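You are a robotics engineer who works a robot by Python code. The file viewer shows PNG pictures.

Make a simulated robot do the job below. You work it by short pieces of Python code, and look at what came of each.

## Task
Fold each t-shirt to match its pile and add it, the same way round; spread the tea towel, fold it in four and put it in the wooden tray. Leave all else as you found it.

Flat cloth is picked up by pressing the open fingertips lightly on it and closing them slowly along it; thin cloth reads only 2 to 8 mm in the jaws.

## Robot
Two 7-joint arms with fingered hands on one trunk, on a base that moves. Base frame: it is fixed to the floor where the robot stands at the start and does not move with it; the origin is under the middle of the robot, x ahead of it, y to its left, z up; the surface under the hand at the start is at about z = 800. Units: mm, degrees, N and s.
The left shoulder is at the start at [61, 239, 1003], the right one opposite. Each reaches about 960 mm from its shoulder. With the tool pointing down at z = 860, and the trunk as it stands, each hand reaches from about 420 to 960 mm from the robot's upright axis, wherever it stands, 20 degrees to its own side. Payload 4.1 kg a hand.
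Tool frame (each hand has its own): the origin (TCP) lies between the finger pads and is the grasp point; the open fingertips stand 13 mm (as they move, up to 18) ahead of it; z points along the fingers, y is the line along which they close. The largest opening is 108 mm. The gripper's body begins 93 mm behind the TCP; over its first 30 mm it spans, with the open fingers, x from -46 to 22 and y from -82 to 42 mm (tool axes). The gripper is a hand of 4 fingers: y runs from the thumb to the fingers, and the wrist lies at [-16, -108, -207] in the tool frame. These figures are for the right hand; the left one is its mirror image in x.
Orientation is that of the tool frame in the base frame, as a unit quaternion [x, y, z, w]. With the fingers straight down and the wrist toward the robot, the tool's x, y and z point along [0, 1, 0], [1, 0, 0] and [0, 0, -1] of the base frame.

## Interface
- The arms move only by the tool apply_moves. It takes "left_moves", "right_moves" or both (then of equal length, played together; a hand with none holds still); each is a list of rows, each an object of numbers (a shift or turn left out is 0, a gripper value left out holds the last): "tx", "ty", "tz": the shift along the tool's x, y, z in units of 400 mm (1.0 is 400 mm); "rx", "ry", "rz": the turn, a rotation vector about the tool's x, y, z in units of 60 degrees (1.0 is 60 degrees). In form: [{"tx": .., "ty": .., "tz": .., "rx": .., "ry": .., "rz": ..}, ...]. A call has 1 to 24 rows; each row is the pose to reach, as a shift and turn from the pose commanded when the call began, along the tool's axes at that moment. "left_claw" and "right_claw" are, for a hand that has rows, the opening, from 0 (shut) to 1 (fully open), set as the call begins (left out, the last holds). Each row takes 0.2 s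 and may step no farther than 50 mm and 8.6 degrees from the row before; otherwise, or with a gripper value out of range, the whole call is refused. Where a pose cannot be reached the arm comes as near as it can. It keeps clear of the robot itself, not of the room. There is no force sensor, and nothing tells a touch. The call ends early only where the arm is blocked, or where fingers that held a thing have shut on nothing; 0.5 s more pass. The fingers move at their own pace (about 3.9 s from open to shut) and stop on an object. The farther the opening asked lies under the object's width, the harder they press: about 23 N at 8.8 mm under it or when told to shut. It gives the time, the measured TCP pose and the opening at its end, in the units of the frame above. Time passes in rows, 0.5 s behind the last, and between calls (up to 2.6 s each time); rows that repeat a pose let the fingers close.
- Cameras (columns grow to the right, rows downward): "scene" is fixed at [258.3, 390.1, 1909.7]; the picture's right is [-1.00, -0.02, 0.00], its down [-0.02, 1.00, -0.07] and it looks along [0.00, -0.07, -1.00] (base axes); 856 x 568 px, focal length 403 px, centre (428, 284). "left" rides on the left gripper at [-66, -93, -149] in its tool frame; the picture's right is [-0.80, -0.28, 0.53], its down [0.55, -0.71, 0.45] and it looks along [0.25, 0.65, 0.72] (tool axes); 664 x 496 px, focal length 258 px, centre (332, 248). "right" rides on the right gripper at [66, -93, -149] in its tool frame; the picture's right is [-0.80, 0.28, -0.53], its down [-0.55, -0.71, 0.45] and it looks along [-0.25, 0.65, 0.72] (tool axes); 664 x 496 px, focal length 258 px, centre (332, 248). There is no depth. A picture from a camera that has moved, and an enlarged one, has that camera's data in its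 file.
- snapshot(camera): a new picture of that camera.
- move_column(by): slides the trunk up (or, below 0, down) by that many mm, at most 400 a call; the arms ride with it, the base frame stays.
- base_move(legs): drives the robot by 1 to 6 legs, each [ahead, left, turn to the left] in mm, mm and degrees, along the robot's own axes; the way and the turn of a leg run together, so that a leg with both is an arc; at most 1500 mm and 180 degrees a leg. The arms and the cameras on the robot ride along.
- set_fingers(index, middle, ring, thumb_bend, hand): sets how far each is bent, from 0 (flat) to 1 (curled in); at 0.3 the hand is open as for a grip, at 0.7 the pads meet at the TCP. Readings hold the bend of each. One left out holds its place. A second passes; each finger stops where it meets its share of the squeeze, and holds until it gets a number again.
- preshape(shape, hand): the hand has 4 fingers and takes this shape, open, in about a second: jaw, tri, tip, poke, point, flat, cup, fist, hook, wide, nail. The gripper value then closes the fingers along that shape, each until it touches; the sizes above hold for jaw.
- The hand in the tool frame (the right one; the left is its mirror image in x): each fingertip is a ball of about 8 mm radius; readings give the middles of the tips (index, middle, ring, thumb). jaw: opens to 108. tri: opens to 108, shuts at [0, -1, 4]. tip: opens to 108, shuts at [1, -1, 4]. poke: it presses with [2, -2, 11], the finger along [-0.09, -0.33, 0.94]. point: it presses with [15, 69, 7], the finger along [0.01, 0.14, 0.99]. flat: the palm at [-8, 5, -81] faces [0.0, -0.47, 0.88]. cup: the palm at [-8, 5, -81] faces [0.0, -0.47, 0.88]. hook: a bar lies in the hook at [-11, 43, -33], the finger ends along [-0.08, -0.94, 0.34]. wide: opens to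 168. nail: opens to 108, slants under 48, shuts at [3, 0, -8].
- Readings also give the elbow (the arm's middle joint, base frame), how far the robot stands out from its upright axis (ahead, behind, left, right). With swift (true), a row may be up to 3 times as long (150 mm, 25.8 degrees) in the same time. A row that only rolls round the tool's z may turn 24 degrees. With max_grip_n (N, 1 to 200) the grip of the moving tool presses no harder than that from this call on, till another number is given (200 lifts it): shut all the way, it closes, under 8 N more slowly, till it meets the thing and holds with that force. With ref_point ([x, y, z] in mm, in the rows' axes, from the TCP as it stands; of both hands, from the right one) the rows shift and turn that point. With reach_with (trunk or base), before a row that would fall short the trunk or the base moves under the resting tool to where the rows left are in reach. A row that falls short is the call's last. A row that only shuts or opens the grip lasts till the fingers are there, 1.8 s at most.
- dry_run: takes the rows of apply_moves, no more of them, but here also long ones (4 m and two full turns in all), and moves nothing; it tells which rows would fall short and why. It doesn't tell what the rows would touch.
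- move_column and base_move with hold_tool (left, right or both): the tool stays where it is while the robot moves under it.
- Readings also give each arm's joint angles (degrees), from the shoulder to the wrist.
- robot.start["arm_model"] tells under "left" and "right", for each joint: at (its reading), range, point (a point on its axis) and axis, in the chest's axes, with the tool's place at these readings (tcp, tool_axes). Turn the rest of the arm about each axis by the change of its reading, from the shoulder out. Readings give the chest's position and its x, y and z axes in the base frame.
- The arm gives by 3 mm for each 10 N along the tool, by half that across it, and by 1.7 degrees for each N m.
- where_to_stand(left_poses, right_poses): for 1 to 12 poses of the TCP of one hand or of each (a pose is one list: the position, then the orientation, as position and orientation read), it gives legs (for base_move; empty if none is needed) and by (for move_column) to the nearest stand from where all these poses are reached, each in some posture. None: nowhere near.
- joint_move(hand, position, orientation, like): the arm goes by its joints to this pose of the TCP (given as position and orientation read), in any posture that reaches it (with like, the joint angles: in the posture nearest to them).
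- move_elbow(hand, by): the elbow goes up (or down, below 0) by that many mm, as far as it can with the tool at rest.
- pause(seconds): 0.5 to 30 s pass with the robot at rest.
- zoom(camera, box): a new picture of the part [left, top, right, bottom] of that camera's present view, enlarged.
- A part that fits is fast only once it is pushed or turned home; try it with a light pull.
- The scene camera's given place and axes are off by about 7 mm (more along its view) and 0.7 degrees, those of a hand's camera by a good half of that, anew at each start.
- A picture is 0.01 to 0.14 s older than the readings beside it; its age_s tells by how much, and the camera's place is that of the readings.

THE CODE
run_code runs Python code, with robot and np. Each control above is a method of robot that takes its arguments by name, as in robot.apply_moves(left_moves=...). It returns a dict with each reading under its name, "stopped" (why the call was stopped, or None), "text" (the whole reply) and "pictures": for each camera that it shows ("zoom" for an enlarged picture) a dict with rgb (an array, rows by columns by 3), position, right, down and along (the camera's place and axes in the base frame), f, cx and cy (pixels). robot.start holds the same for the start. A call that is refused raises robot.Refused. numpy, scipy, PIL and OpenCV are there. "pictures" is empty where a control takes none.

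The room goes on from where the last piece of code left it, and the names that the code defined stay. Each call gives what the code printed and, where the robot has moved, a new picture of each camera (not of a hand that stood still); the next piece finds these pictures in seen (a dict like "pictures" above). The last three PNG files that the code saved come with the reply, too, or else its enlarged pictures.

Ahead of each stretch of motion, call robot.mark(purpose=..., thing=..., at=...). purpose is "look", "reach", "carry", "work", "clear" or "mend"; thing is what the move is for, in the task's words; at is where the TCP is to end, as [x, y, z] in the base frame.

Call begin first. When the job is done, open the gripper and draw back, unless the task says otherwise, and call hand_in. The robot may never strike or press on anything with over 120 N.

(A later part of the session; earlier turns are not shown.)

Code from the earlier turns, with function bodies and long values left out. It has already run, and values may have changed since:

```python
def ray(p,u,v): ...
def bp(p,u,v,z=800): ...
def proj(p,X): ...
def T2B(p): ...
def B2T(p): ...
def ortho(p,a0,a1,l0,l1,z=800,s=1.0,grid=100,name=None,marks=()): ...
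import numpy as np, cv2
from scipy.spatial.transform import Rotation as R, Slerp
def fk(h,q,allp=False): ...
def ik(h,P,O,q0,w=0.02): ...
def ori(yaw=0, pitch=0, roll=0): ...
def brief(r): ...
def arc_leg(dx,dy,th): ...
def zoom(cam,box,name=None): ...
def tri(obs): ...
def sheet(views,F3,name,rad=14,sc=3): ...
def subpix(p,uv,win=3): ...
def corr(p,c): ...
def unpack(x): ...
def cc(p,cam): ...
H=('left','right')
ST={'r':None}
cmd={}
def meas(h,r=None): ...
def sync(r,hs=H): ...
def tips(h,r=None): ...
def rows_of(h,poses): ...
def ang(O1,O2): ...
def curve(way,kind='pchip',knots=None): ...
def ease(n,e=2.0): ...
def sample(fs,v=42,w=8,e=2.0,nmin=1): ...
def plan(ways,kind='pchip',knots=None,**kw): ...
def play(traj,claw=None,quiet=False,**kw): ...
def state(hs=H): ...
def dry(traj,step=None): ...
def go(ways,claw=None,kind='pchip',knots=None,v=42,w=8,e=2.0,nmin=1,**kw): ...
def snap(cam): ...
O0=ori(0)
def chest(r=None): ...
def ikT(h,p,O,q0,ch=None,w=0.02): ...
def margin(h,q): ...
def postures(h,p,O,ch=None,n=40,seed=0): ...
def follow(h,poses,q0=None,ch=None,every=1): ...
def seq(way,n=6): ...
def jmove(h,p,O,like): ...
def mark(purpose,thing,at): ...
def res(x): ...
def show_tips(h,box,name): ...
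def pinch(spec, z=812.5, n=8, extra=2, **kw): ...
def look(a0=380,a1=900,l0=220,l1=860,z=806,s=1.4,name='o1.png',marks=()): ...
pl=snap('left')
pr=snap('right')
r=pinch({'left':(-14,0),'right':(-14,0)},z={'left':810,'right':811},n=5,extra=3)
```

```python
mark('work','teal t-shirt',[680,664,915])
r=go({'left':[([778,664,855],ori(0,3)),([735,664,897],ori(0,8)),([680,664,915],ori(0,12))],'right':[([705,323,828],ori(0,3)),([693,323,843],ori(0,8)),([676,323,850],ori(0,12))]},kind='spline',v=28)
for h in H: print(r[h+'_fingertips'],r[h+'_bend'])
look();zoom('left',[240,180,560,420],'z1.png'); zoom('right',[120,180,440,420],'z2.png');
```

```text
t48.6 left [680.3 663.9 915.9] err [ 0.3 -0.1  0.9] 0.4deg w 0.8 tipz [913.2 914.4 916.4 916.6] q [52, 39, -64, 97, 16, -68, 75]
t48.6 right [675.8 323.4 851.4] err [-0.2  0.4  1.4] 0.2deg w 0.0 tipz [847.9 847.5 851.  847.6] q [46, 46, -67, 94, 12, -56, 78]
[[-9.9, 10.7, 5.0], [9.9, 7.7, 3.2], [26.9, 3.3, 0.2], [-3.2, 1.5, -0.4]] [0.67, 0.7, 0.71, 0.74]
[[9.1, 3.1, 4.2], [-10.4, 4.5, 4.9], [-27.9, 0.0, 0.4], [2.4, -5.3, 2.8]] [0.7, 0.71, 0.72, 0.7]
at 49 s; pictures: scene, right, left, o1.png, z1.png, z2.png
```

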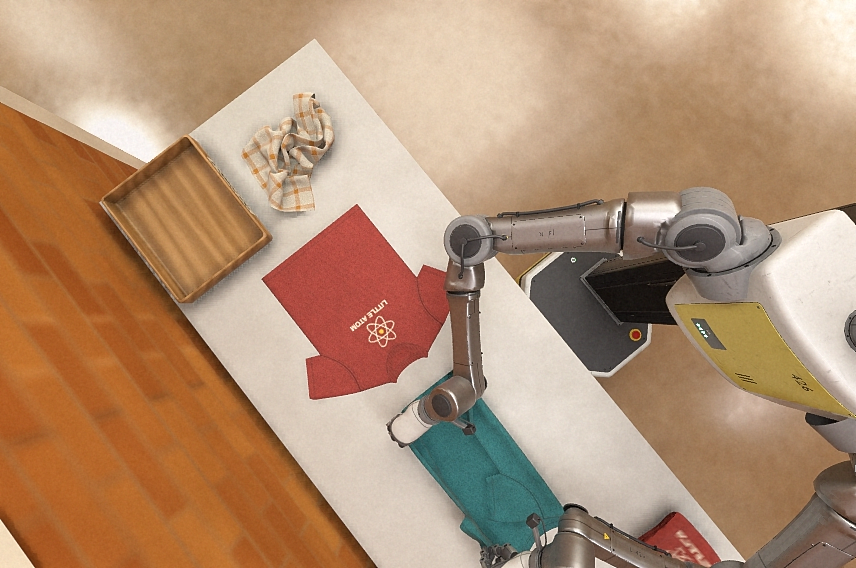

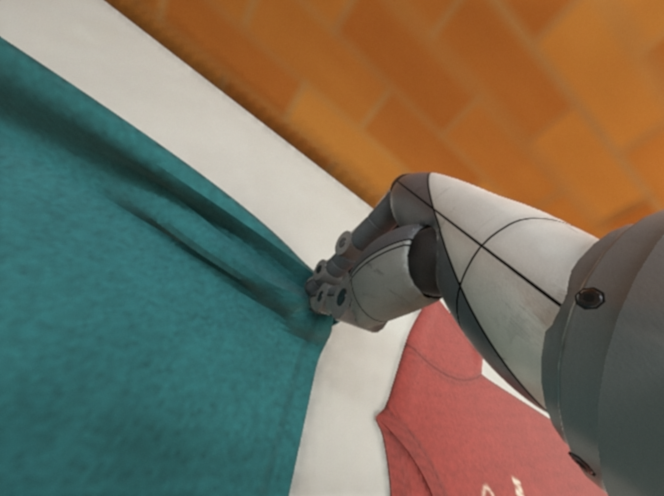

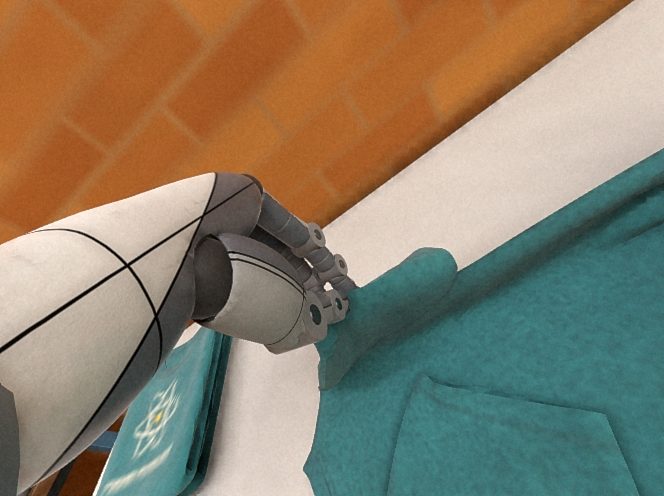

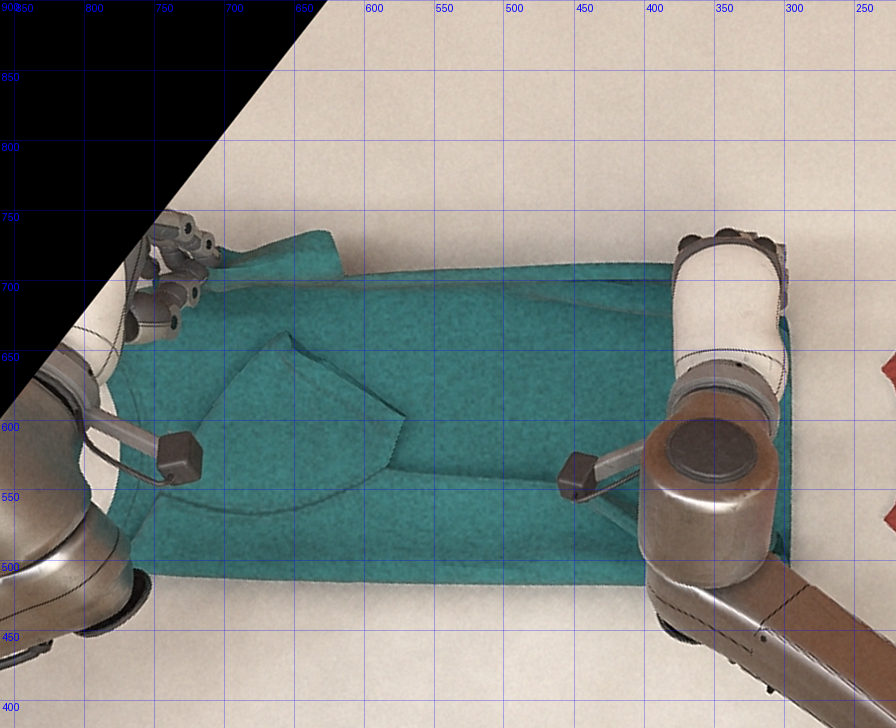

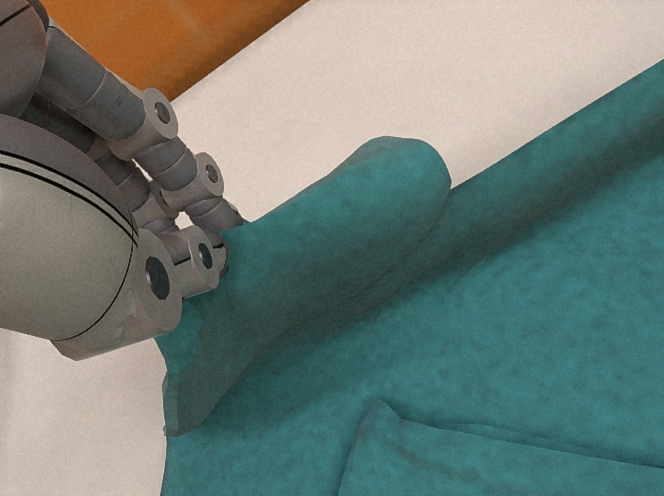

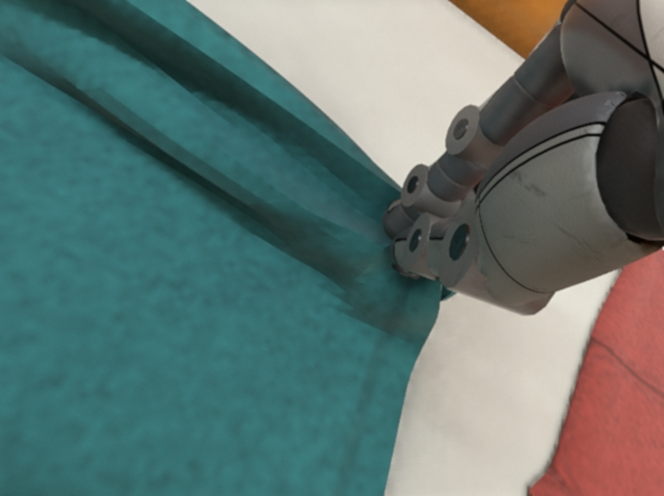

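```python
mark('work','teal t-shirt',[578,663,836])
r=go({'left':[([630,664,900],ori(0,17)),([592,663,865],ori(0,22)),([578,663,836],ori(0,25))],'right':[([665,323,846],ori(0,17)),([657,323,839],ori(0,22)),([652,323,832],ori(0,25))]},kind='spline',v=28)
look();zoom('left',[240,180,660,495],'z1.png'); zoom('right',[0,100,440,430],'z2.png');
```

```text
t51.2 left [578.7 663.  837. ] err [0.7 0.  1. ] 0.2deg w 0.5 tipz [837.  837.4 837.6 838. ] q [34, 40, -70, 105, -19, -67, 90]
t51.2 right [651.9 323.8 833.8] err [-0.1  0.8  1.8] 0.4deg w 0.0 tipz [831.4 831.3 833.3 830.3] q [34, 44, -63, 94, -15, -52, 89]
at 51 s; pictures: scene, right, left, o1.png, z1.png, z2.png
```

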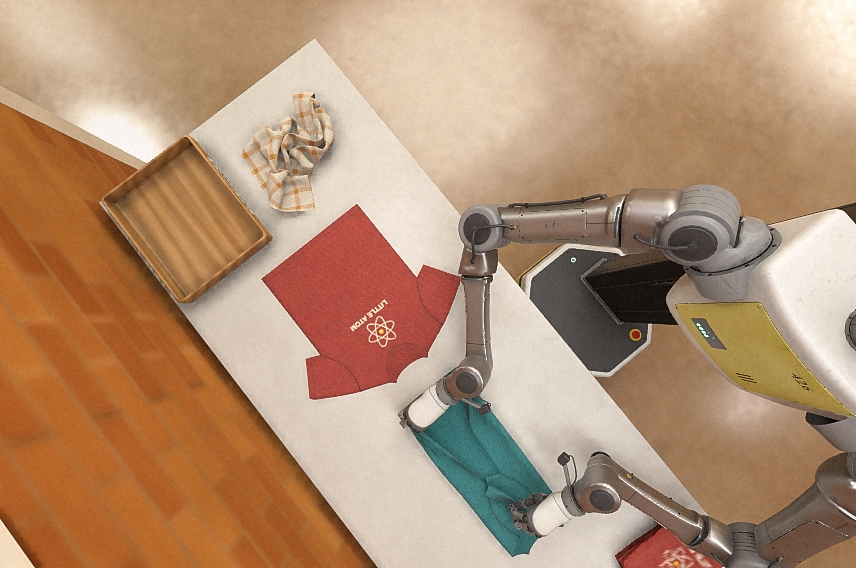

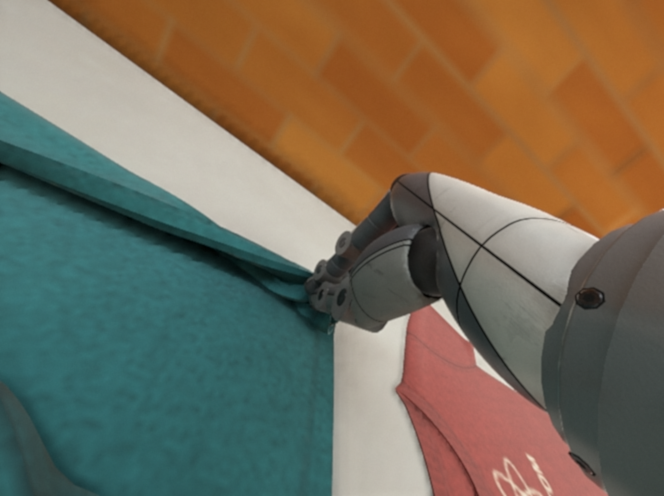

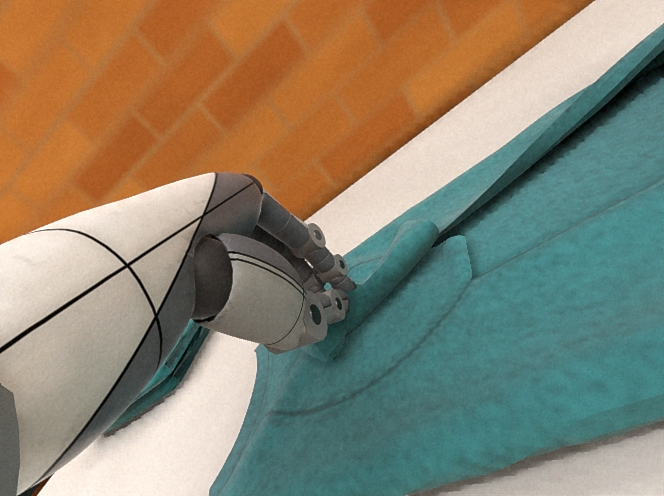

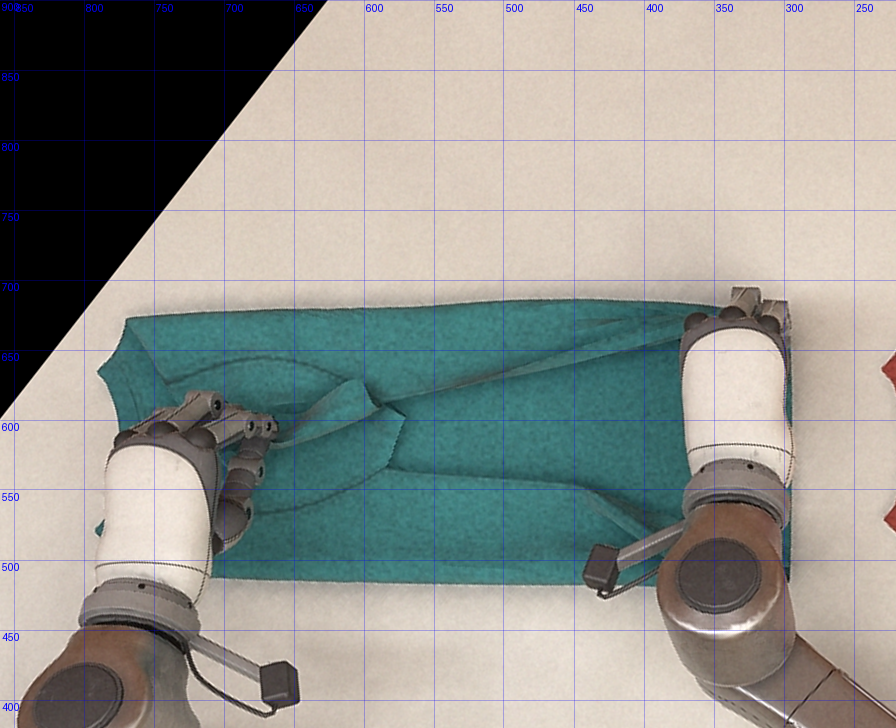

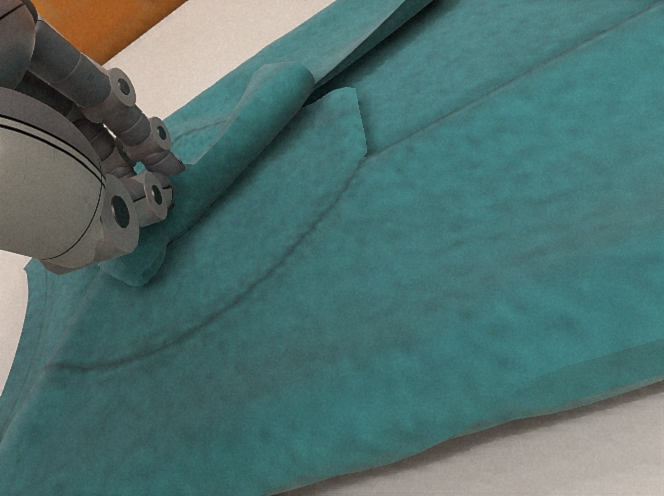

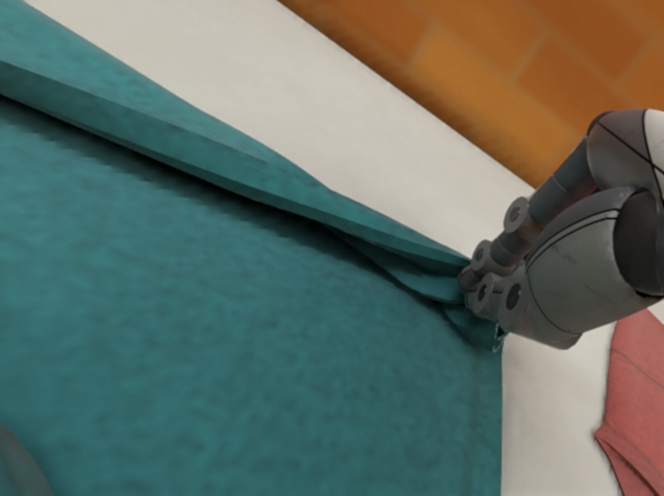

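```python
mark('clear','teal t-shirt',[440,655,880])
pre={'left':[(np.array([582+k,663,836.]),ori(0,25-k)) for k in (0,2,4)],'right':[(np.array([652,323,832.]),ori(0,25-k)) for k in (0,2,4)]}
sv=dict(cmd)
for h in H: cmd[h]=pre[h][-1]
t=plan({'left':[([560,658,833],ori(0,8)),([520,654,832],ori(0,0)),([478,654,832],ori(0,0)),([450,670,880],O0)],'right':[([630,323,829],ori(0,8)),([600,323,827],O0),([568,323,827],O0),([530,318,875],O0)]},knots=[0,50,90,130,180],v=20,w=5,e=2)
cmd.update(sv)
r=play({h:pre[h]+t[h] for h in H},claw={'left':36,'right':36})
look();zoom('left',[240,100,660,415],'z1.png'); zoom('right',[0,160,440,490],'z2.png');
```

```text
t55.6 left [450.5 669.4 880.4] err [ 0.5 -0.6  0.4] 0.3deg w 35.6 tipz [876.1 876.9 880.3 876.6] q [37, 46, -67, 132, 14, -90, 83]
t55.6 right [530.2 318.5 876.1] err [0.2 0.5 1.1] 0.5deg w 36.4 tipz [871.9 871.1 876.8 873.3] q [41, 57, -66, 122, 22, -73, 80]
at 56 s; pictures: scene, right, left, o1.png, z1.png, z2.png
```

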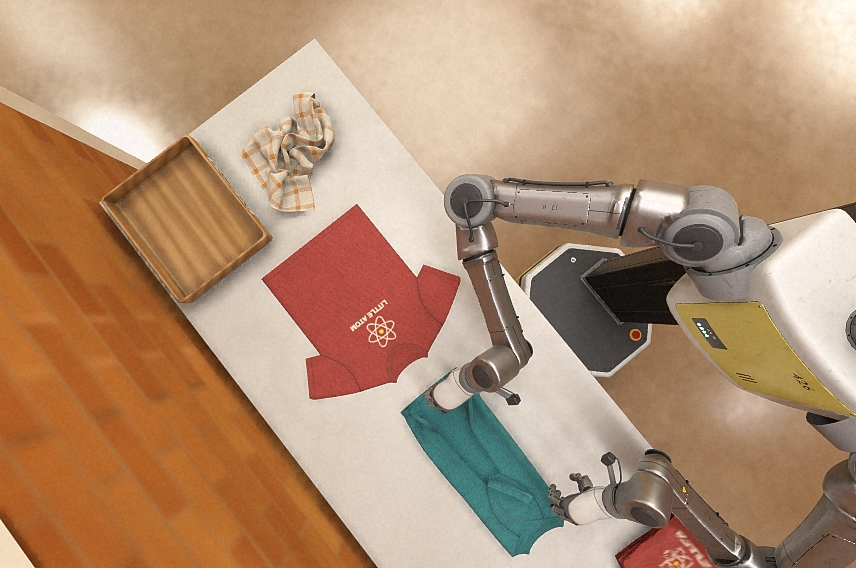

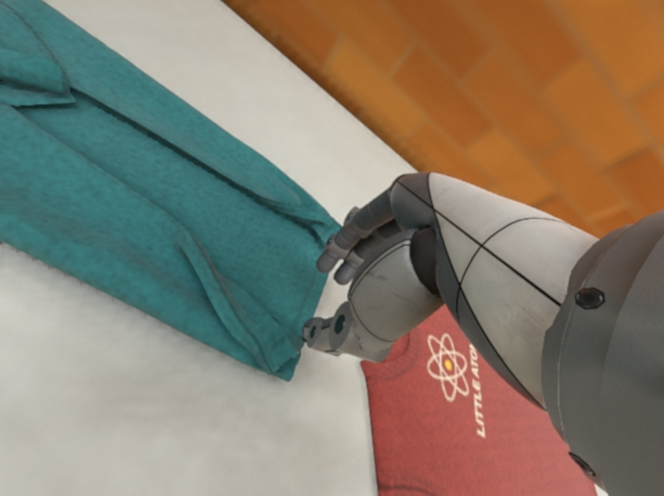

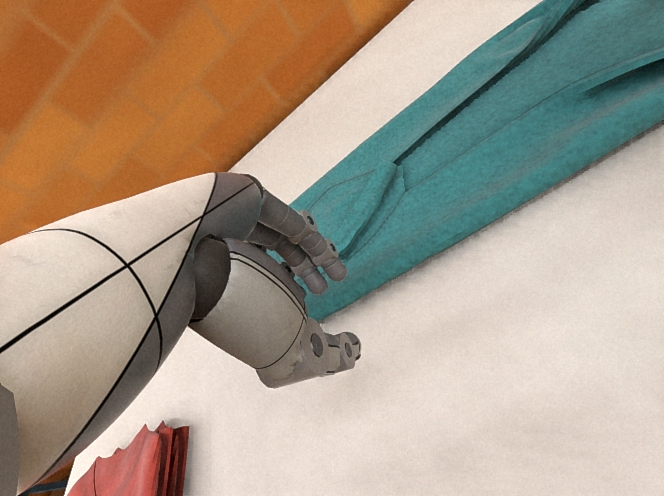

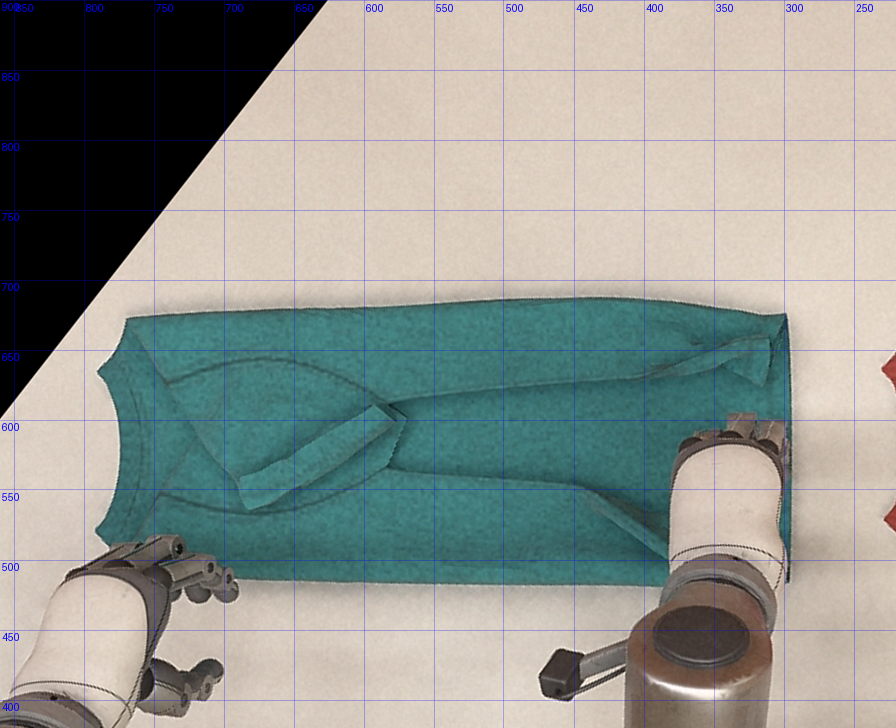

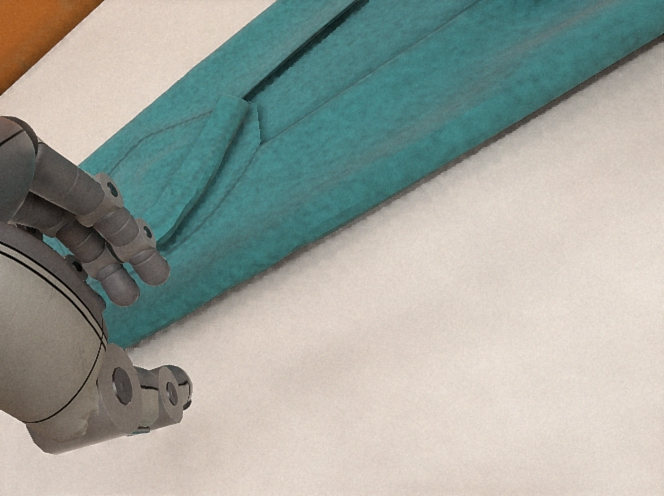

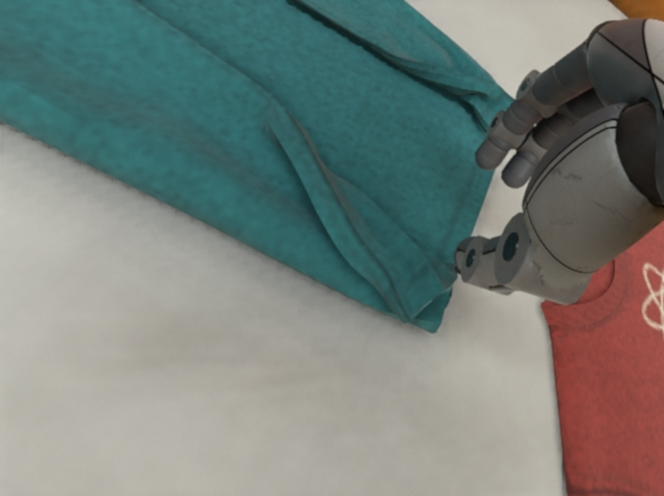

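```python
zoom('scene',[395,390,470,445],'z1.png'); zoom('scene',[470,460,560,520],'z2.png'); z=cc(zoom('right',[150,170,370,390],'z3.png'),'r')
```

```text
at 56 s; pictures: z1.png, z2.png, z3.png
```

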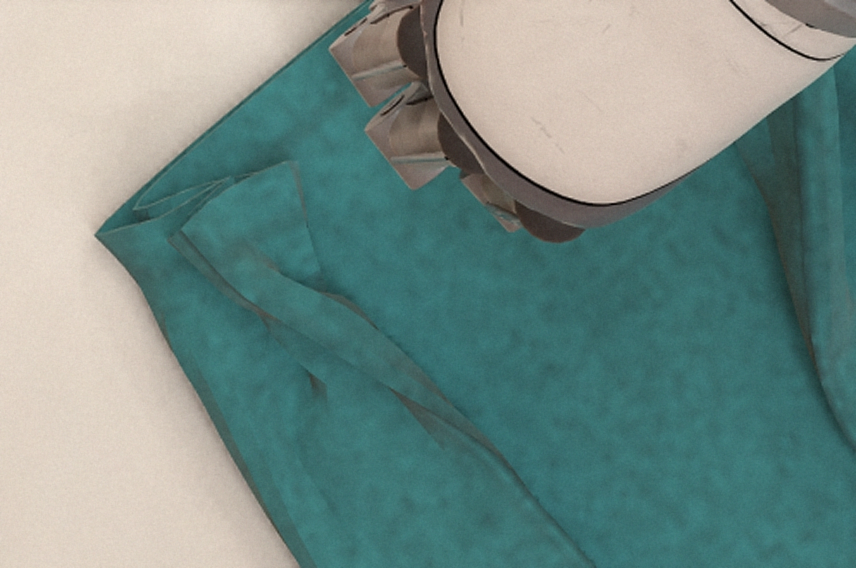

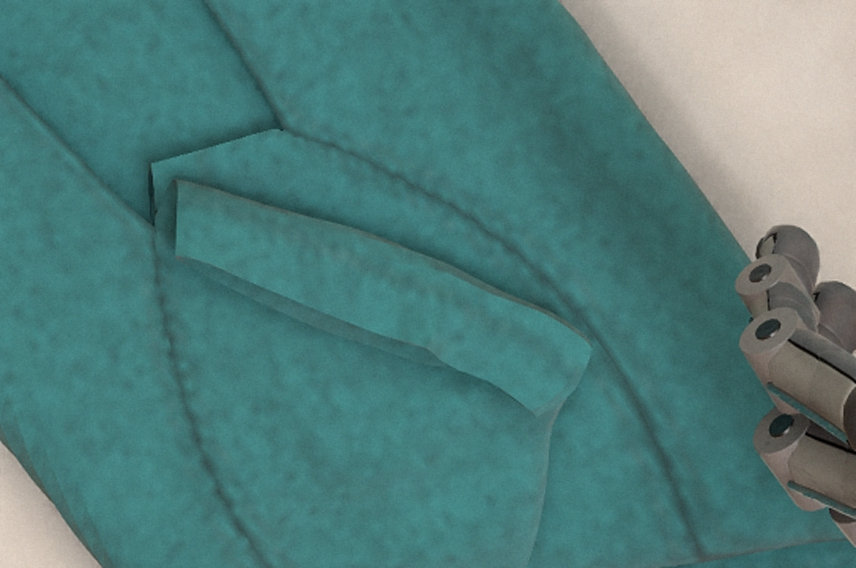

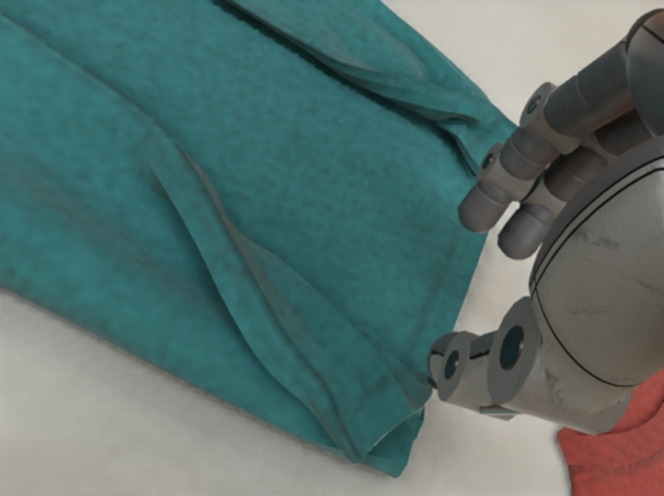

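```python
def ch_at(a,l,hd=0,z=1250): return np.array([a+3.,l,z]),R.from_euler('z',hd,degrees=True).as_matrix()
def fol(h,way,ch,q0=None,n=8):
    q=np.array(q0 if q0 is not None else ST['r'][h+'_joint angles'],float); c,C=ch
    for i in range(len(way)-1):
        worst=0;mm=99
        for p,O in seq(way[i:i+2],n):
            q,e=ikT(h,p,O,q,ch,w=0.05); worst=max(worst,e); mm=min(mm,margin(h,q).min())
        print('  ',h,np.round(p),q.round().astype(int).tolist(),'err %.0f margin %.0f'%(worst,mm),'elb',(C@fk(h,q,True)[2][3]+c).round())
    return q
for ch in (ch_at(-66,531),ch_at(0,600,0,1200)):
  print(ch[0])
  yl,yr=-105,-75
  fol('left',[cmd['left'],([645,325,815],ori(yl,0)),([645,545,1020],ori(yl,10)),([645,760,835],ori(yl,20)),([645,555,815],ori(yl,-20)),([645,680,1090],ori(yl,0))],ch)
  fol('right',[cmd['right'],([515,325,815],ori(yr,0)),([515,545,1020],ori(yr,10)),([515,760,835],ori(yr,20)),([515,555,815],ori(yr,-20)),([515,680,1090],ori(yr,0))],ch)
```

```text
[ -63.  531. 1250.]
   left [645. 325. 815.] [75, -10, -52, 21, 91, -62, -75] err 45 margin 13 elb [ 349.  597. 1144.]
   left [ 645.  545. 1020.] [91, 7, -100, 2, 164, -94, -93] err 29 margin 0 elb [ 398.  668. 1248.]
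   left [645. 760. 835.] [62, 24, -20, 21, 92, -98, -107] err 29 margin 0 elb [ 373.  847. 1126.]
   left [645. 555. 815.] [61, 7, -44, 48, 63, -83, -65] err 5 margin 19 elb [ 362.  730. 1084.]
   left [ 645.  680. 1090.] [67, 29, -20, 69, 88, -108, -59] err 0 margin 7 elb [ 382.  867. 1168.]
   right [515. 325. 815.] [49, 36, -73, 104, 38, -115, 148] err 0 margin 0 elb [ 306.  128. 1059.]
   right [ 515.  545. 1020.] [99, 15, -94, 95, 90, -115, 171] err 1 margin 0 elb [ 403.  358. 1315.]
   right [515. 760. 835.] [82, -23, -100, 44, 68, -110, 158] err 78 margin 0 elb [ 295.  541. 1146.]
   right [515. 555. 815.] [72, 20, -90, 92, 68, -89, 165] err 48 margin 0 elb [ 390.  268. 1148.]
   right [ 515.  680. 1090.] [106, 2, -84, 72, 94, -115, 163] err 0 margin 0 elb [ 371.  454. 1338.]
[   3.  600. 1200.]
   left [645. 325. 815.] [80, -16, -52, 21, 91, -63, -66] err 17 margin 7 elb [ 398.  624. 1117.]
   left [ 645.  545. 1020.] [69, 27, -42, 82, 102, -79, -43] err 0 margin 12 elb [ 455.  907. 1120.]
   left [645. 760. 835.] [48, 37, -34, 70, 110, -85, -79] err 0 margin 30 elb [ 375. 1012. 1026.]
   left [645. 555. 815.] [65, 15, -61, 73, 75, -80, -42] err 0 margin 33 elb [ 442.  839. 1060.]
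   left [ 645.  680. 1090.] [71, 39, -35, 88, 104, -94, -41] err 0 margin 21 elb [ 442.  978. 1162.]
   right [515. 325. 815.] [51, 53, -78, 126, 46, -115, 157] err 0 margin 0 elb [ 347.  111. 1076.]
   right [ 515.  545. 1020.] [138, 13, -125, 116, 119, -73, 169] err 35 margin 0 elb [ 353.  501. 1478.]
   right [515. 760. 835.] [92, -23, -107, 52, 89, -115, 167] err 2 margin 0 elb [ 365.  623. 1142.]
   right [515. 555. 815.] [59, 32, -75, 116, 61, -107, 168] err 22 margin 0 elb [ 419.  245. 1053.]
   right [ 515.  680. 1090.] [130, 14, -103, 97, 121, -93, 167] err 31 margin 0 elb [ 380.  488. 1452.]
at 56 s; pictures: none, as the robot has not moved
```

```python
zs1=cc(zoom('scene',[395,390,470,445]),'s'); zs2=cc(zoom('scene',[470,460,560,520]),'s')
zr1=cc(zoom('right',[0,20,120,130],'z1.png'),'r'); zl1=cc(zoom('left',[330,130,450,270],'z2.png'),'l'); zl2=cc(zoom('left',[500,0,664,120],'z3.png'),'l')
```

```text
at 56 s; pictures: z1.png, z2.png, z3.png
```

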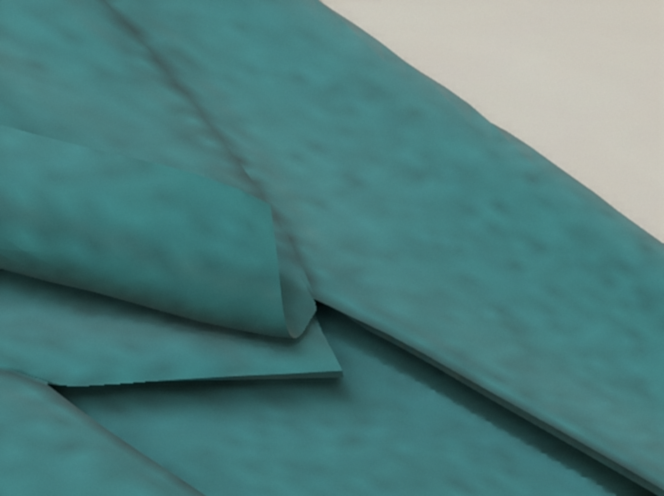

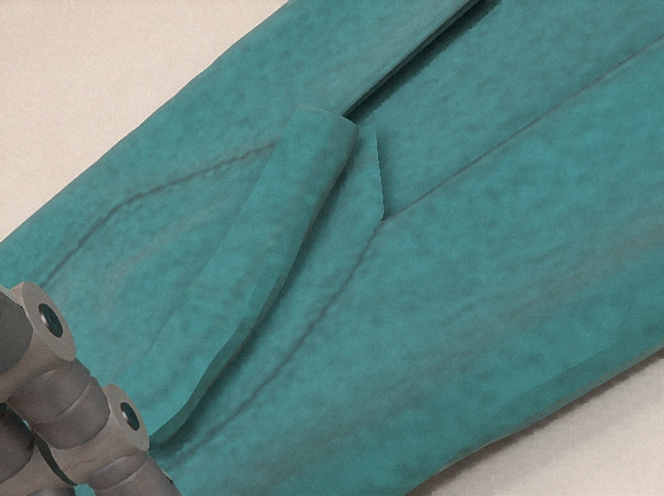

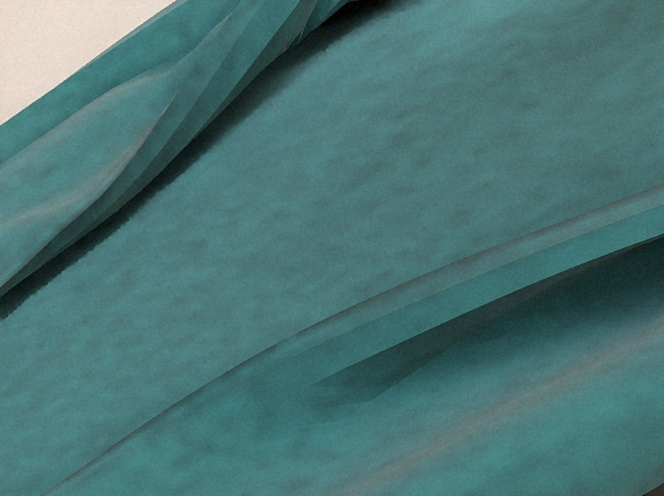

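```python
print('curl corner',tri([(zs2,177,256),(zr1,271,206),(zl1,301,105)]))
print('near sleeve corner',tri([(zs2,151,163),(zr1,342,374),(zl1,376,125)]))
print('near armpit',tri([(zs2,281,129),(zr1,55,385),(zl1,383,220)]))
print('far armpit',tri([(zs2,156,229),(zr1,316,301)]))
print('far hem tip',B2T(bp(zs1,297,161,810)).round(),'near tip',B2T(bp(z,430,380,812)).round(),B2T(bp(z,360,460,815)).round(),B2T(bp(z,400,477,805)).round())
```

```text
curl corner (array([608.1, 582.5, 830.4]), array([0.5, 0.7, 0.2]))
near sleeve corner (array([600.7, 566.7, 811.4]), array([0.3, 0.3, 0.2]))
near armpit (array([567.1, 582.9, 808.9]), array([0.4, 0.5, 0.2]))
far armpit (array([610.6, 580.3, 812.8]), array([0.7, 0.7]))
far hem tip [623. 315. 810.] near tip [520. 299. 812.] [482. 314. 815.] [485. 294. 805.]
at 56 s; pictures: none, as the robot has not moved
```

```python
mark('mend','teal t-shirt',[503,595,831])
OL=ori(28,-10)
go({'left':[([530,650,878],ori(15,-6)),([577,637,856],OL),([577,637,831],OL)],'right':[([555,322,865],O0),([570,324,845],O0),([570,324,820],O0)]},claw={'right':108},nmin=14)
n=11
tr={'left':[(np.array([577-74*s,637-42*s,831]),OL) for s in ease(n)],'right':[(np.array([570+9*(i+1)/n,324,820]),O0) for i in range(n)]}
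play(tr,claw={'right':46})
mark('clear','teal t-shirt',[520,560,900])
go({'left':[([500,590,860],ori(20,-8)),([520,600,910],ori(0,-5))],'right':[([579,324,850],O0),([590,290,900],ori(20))]},v=35)
look();zoom('left',[240,100,660,415],'z1.png'); zoom('right',[0,160,440,490],'z2.png');
```

```text
t58.9 left [577.7 636.8 832. ] err [ 0.7 -0.2  1. ] 0.2deg w 35.6 tipz [823.2 823.9 827.3 833. ] q [46, 29, -61, 97, 27, -95, 94]
t58.9 right [570.1 324.1 821.1] err [0.1 0.1 1.1] 0.4deg w 104.8 tipz [817.6 817.6 821.1 818.8] q [41, 51, -68, 108, 20, -66, 78]
t62.1 left [503.9 594.4 831.9] err [ 0.9 -0.6  0.9] 0.2deg w 35.6 tipz [823.1 823.8 827.2 832.9] q [43, 26, -64, 108, 23, -104, 102]
t62.1 right [579.  324.1 820.9] err [0.  0.1 0.9] 0.4deg w 46.8 tipz [816.9 817.2 821.1 817.4] q [42, 50, -68, 107, 20, -65, 77]
t63.8 left [520.6 600.4 911.3] err [0.6 0.4 1.3] 0.3deg w 35.6 tipz [904.7 905.5 909.  909.9] q [49, 36, -64, 118, 28, -94, 80]
t63.8 right [589.8 289.4 901. ] err [-0.2 -0.6  1. ] 0.4deg w 46.8 tipz [897.  897.4 901.3 897.5] q [50, 64, -68, 112, 40, -50, 54]
at 64 s; pictures: scene, right, left, o1.png, z1.png, z2.png
```

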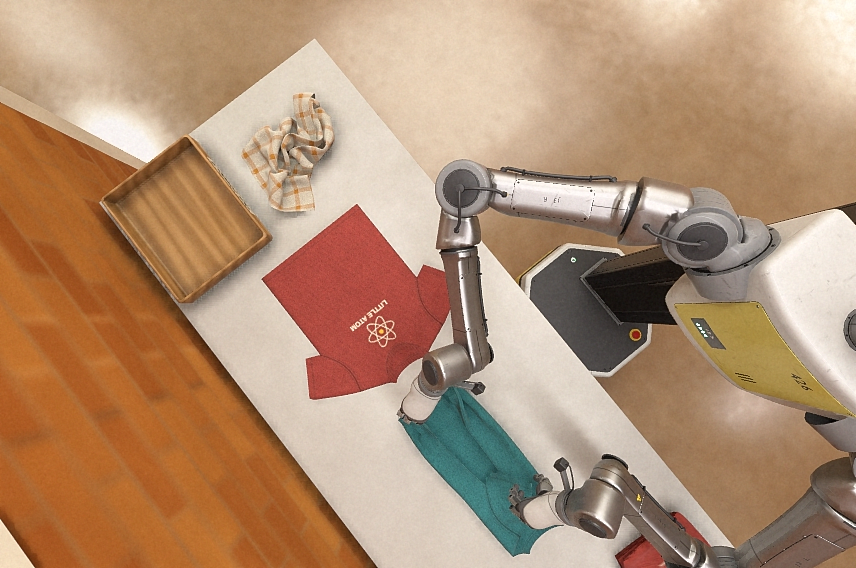

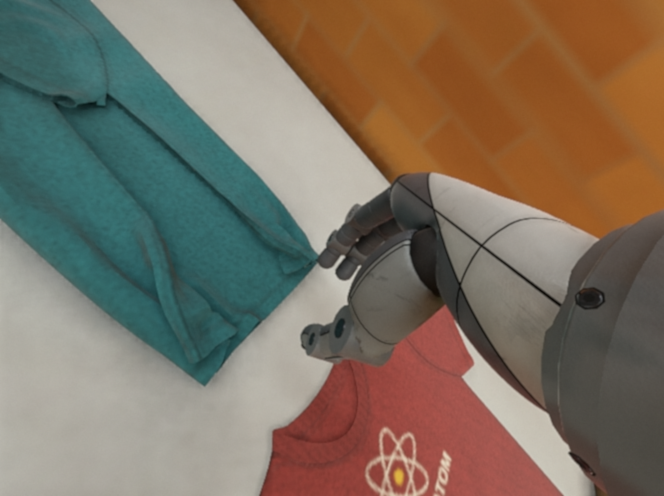

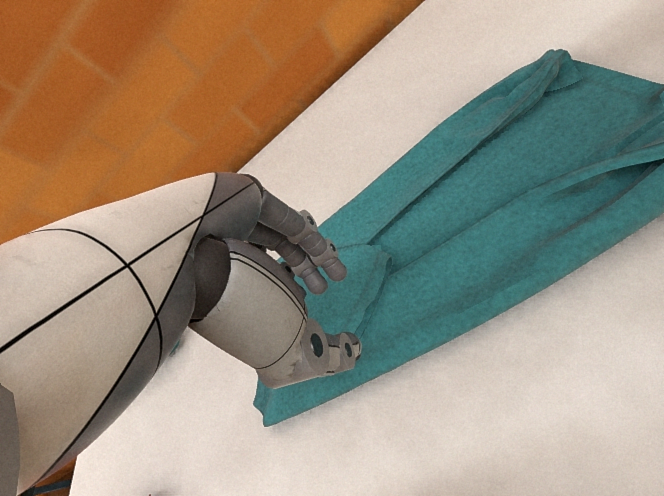

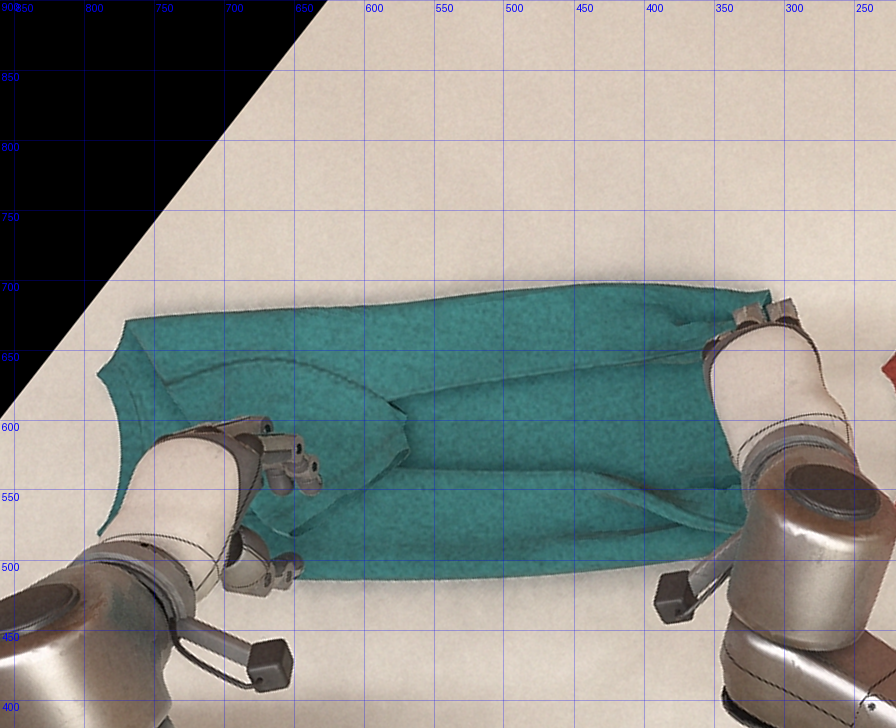

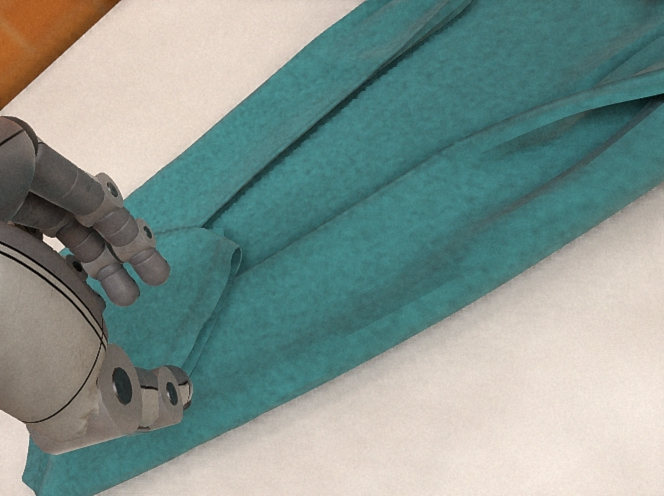

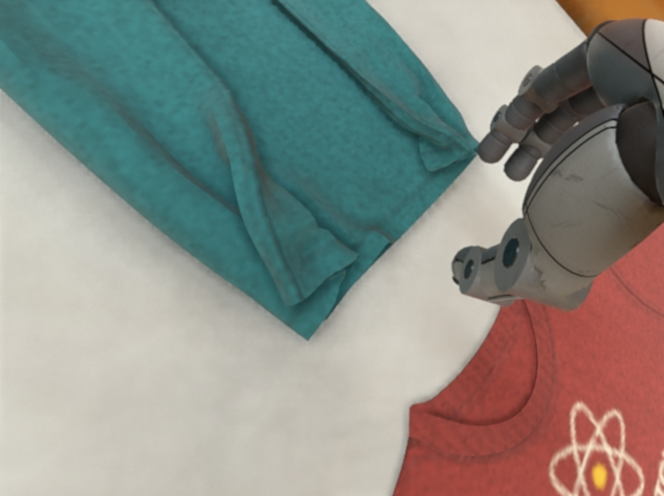

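```python
ortho(cc(seen['right'],'r'),440,740,240,600,z=808,s=2.2,grid=50,name='o2.png')
for ch in (ch_at(20,560,0,1180),ch_at(0,580,0,1150),ch_at(40,560,0,1220)):
  print(ch[0])
  fol('left',[cmd['left'],([528,330,815],ori(-90,0)),([522,548,1010],ori(-90,10)),([515,742,845],ori(-90,20)),([515,810,840],ori(-90,0))],ch)
  fol('right',[cmd['right'],([660,335,815],ori(90,0)),([654,548,1010],ori(90,-5)),([647,742,845],ori(90,-10)),([647,810,840],ori(90,0))],ch)
```

```text
[  23.  560. 1180.]
   left [528. 330. 815.] [67, 12, -76, 93, 65, -52, 2] err 0 margin 12 elb [ 461.  771. 1039.]
   left [ 522.  548. 1010.] [66, 51, -55, 127, 90, -54, -4] err 0 margin 17 elb [ 423. 1009. 1137.]
   left [515. 742. 845.] [33, 67, -45, 118, 115, -48, -57] err 0 margin 16 elb [ 267. 1124. 1069.]
   left [515. 810. 840.] [40, 73, -52, 122, 100, -55, -44] err 0 margin 22 elb [ 272. 1134. 1115.]
   right [660. 335. 815.] [59, 56, -65, 90, 109, -58, -57] err 0 margin 17 elb [ 385.   67. 1110.]
   right [ 654.  548. 1010.] [83, 43, -67, 97, 104, -64, -22] err 0 margin 45 elb [ 468.  181. 1212.]
   right [647. 742. 845.] [81, 10, -79, 69, 90, -56, -18] err 0 margin 33 elb [ 485.  383. 1127.]
   right [647. 810. 840.] [79, 3, -75, 61, 92, -49, -24] err 0 margin 26 elb [ 471.  422. 1105.]
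[   3.  580. 1150.]
   left [528. 330. 815.] [69, 8, -71, 88, 68, -56, -1] err 0 margin 11 elb [ 443.  767. 1020.]
   left [ 522.  548. 1010.] [67, 45, -49, 122, 91, -61, -4] err 0 margin 22 elb [ 420.  998. 1097.]
   left [515. 742. 845.] [34, 62, -38, 117, 110, -54, -50] err 0 margin 19 elb [ 261. 1127. 1017.]
   left [515. 810. 840.] [40, 68, -44, 120, 99, -63, -40] err 0 margin 24 elb [ 269. 1140. 1064.]
   right [660. 335. 815.] [60, 56, -61, 85, 111, -64, -60] err 0 margin 19 elb [ 368.   89. 1087.]
   right [ 654.  548. 1010.] [84, 44, -63, 92, 106, -70, -26] err 0 margin 45 elb [ 447.  199. 1190.]
   right [647. 742. 845.] [82, 12, -75, 69, 92, -60, -21] err 0 margin 35 elb [ 469.  391. 1110.]
   right [647. 810. 840.] [80, 6, -71, 61, 93, -53, -27] err 0 margin 29 elb [ 458.  429. 1088.]
[  43.  560. 1220.]
   left [528. 330. 815.] [66, 11, -83, 93, 61, -46, 7] err 0 margin 12 elb [ 478.  771. 1072.]
   left [ 522.  548. 1010.] [68, 53, -67, 130, 84, -45, -1] err 0 margin 14 elb [ 438. 1019. 1191.]
   left [515. 742. 845.] [37, 69, -56, 118, 118, -40, -64] err 0 margin 13 elb [ 290. 1127. 1124.]
   left [515. 810. 840.] [44, 75, -65, 123, 98, -45, -45] err 0 margin 21 elb [ 295. 1136. 1170.]
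   right [660. 335. 815.] [57, 57, -70, 91, 109, -52, -58] err 0 margin 17 elb [ 398.   63. 1141.]
   right [ 654.  548. 1010.] [82, 44, -72, 102, 101, -59, -20] err 0 margin 41 elb [ 483.  170. 1242.]
   right [647. 742. 845.] [79, 10, -83, 72, 88, -52, -15] err 0 margin 33 elb [ 501.  379. 1149.]
   right [647. 810. 840.] [76, 3, -79, 63, 89, -45, -22] err 0 margin 26 elb [ 487.  417. 1125.]
at 64 s; pictures: o2.png
```

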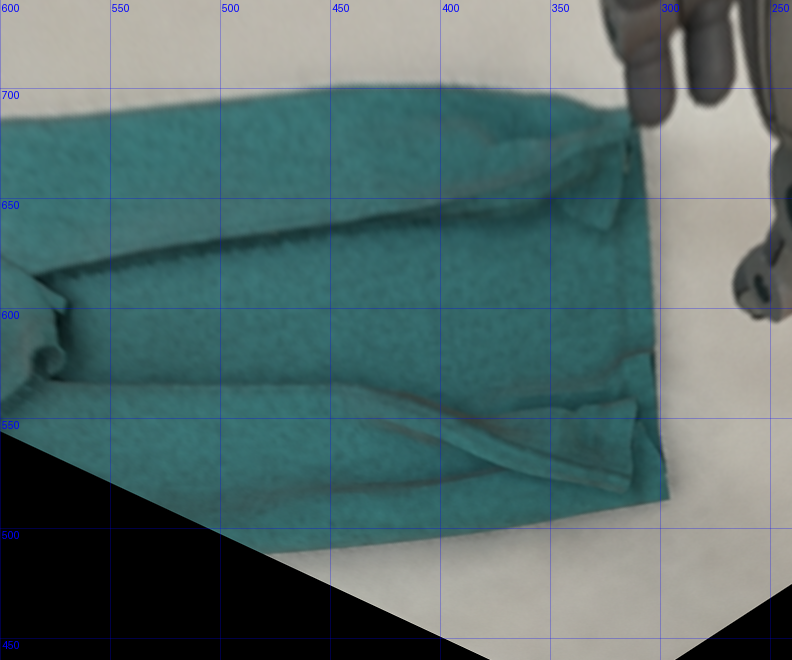

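```python
ch=ch_at(30,570,0,1250)
fol('left',[cmd['left'],([535,338,815],ori(-90,0)),([522,548,1010],ori(-90,10)),([515,742,845],ori(-90,20)),([515,810,840],ori(-90,0))],ch)
fol('right',[cmd['right'],([662,346,815],ori(90,0)),([654,548,1010],ori(90,-5)),([647,742,845],ori(90,-10)),([647,810,840],ori(90,0))],ch)
def base_to(a,l,hd=0,**kw):
    x,y,th=ST['r']['robot x, y, heading']; d=T2B([a,l,0])[:2]-[x,y]; t=np.radians(th)
    dx=d[0]*np.cos(t)+d[1]*np.sin(t); dy=-d[0]*np.sin(t)+d[1]*np.cos(t); dth=39.8+hd-th
    if abs(dth)<1.0: dth=0
    old={h:(cmd[h][0]-meas(h)[0]) for h in H}
    r=robot.base_move(legs=[[float(v) for v in arc_leg(dx,dy,dth)]],**kw); sync(r); brief(r); return r
mark('reach','teal t-shirt',[535,338,835])
base_to(30,570)
YL,YR=ori(-90),ori(90)
tr=plan({'left':[([560,450,890],ori(-55)),([535,338,835],YL)],'right':[([668,330,885],ori(65)),([662,346,835],YR)]},kind='spline')
dry(tr);
```

```text
left [535. 338. 815.] [67, 10, -85, 86, 64, -41, 2] err 0 margin 17 elb [ 466.  770. 1100.]
   left [ 522.  548. 1010.] [69, 51, -72, 127, 81, -41, -2] err 0 margin 17 elb [ 435. 1018. 1217.]
   left [515. 742. 845.] [38, 66, -60, 113, 118, -38, -67] err 0 margin 16 elb [ 296. 1124. 1139.]
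   left [515. 810. 840.] [46, 71, -71, 119, 96, -42, -46] err 0 margin 25 elb [ 303. 1134. 1189.]
   right [662. 346. 815.] [56, 53, -71, 85, 110, -52, -63] err 0 margin 21 elb [ 397.   90. 1154.]
   right [ 654.  548. 1010.] [80, 44, -74, 99, 100, -57, -23] err 0 margin 44 elb [ 473.  179. 1259.]
   right [647. 742. 845.] [77, 9, -84, 68, 89, -50, -20] err 0 margin 32 elb [ 487.  392. 1163.]
   right [647. 810. 840.] [74, 2, -79, 58, 91, -44, -28] err 0 margin 25 elb [ 470.  432. 1139.]
t 65.7 stopped None base [-344.5, 455.9, 40.3] T [ 27.2 570.8] chest z 1249.5
  left [615.4 639.7 911.7] w 35.6 q [49.4, 35.8, -63.8, 118.5, 28.2, -93.7, 80.5] elb [ 402.  969. 1064.]
  right [684.7 329.9 901.8] w 46.8 q [49.7, 63.5, -68.5, 112.3, 39.6, -50.5, 54.5] elb [ 345.   38. 1165.]
every row is in reach
left fingertips at the last pose, as now bent (base frame): [[205.0, 576.0, 831.0], [219.0, 589.0, 831.0], [232.0, 599.0, 835.0], [179.0, 624.0, 832.0]]
right fingertips at the last pose, as now bent (base frame): [[262.0, 708.0, 831.0], [275.0, 720.0, 831.0], [289.0, 732.0, 835.0], [309.0, 668.0, 832.0]]
at 66 s; pictures: scene, right, left
```

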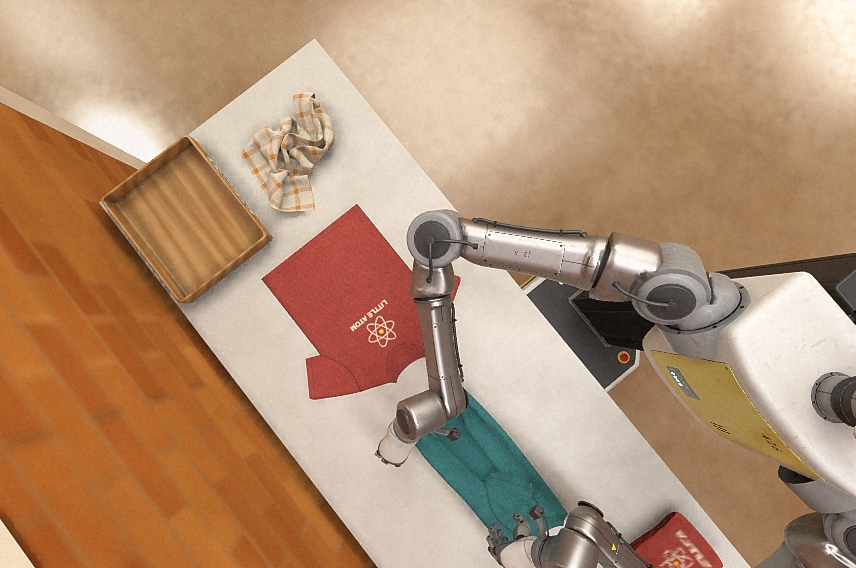

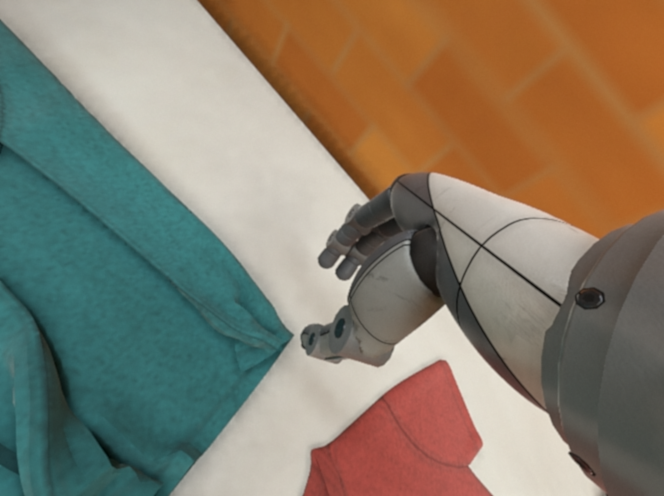

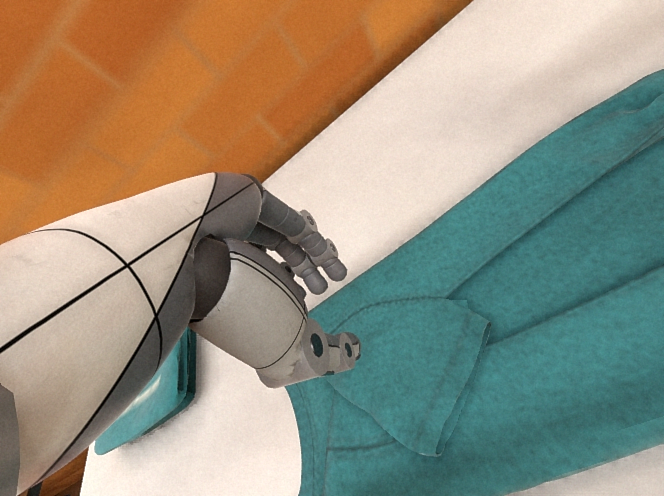

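```python
tr=plan({'left':[([562,450,895],ori(-55)),([537,342,852],YL),([537,336,826],YL)],'right':[([668,335,888],ori(62)),([662,344,852],YR),([662,346,826],YR)]})
r=play(tr,claw={'left':40,'right':40})
for h in H: print(tips(h).round(1).tolist())
zoom('left',[240,180,560,420],'z1.png'); zoom('right',[120,180,440,420],'z2.png');
```

```text
t69.1 left [537.4 335.5 826.2] err [ 0.4 -0.5  0.2] 0.4deg w 39.0 tipz [822.6 821.3 826.  823.9] q [67, 9, -84, 87, 64, -44, 3]
t69.1 right [662.5 346.3 825.6] err [ 0.5  0.3 -0.4] 0.3deg w 39.5 tipz [822.  821.8 825.4 822.5] q [58, 55, -72, 88, 111, -51, -61]
[[528.3, 307.1, 822.6], [547.4, 307.7, 821.3], [564.7, 306.7, 826.0], [539.1, 363.8, 823.9]]
[[655.4, 373.6, 822.0], [672.2, 373.6, 821.8], [690.1, 373.4, 825.4], [664.5, 318.3, 822.5]]
at 69 s; pictures: scene, right, left, z1.png, z2.png
```

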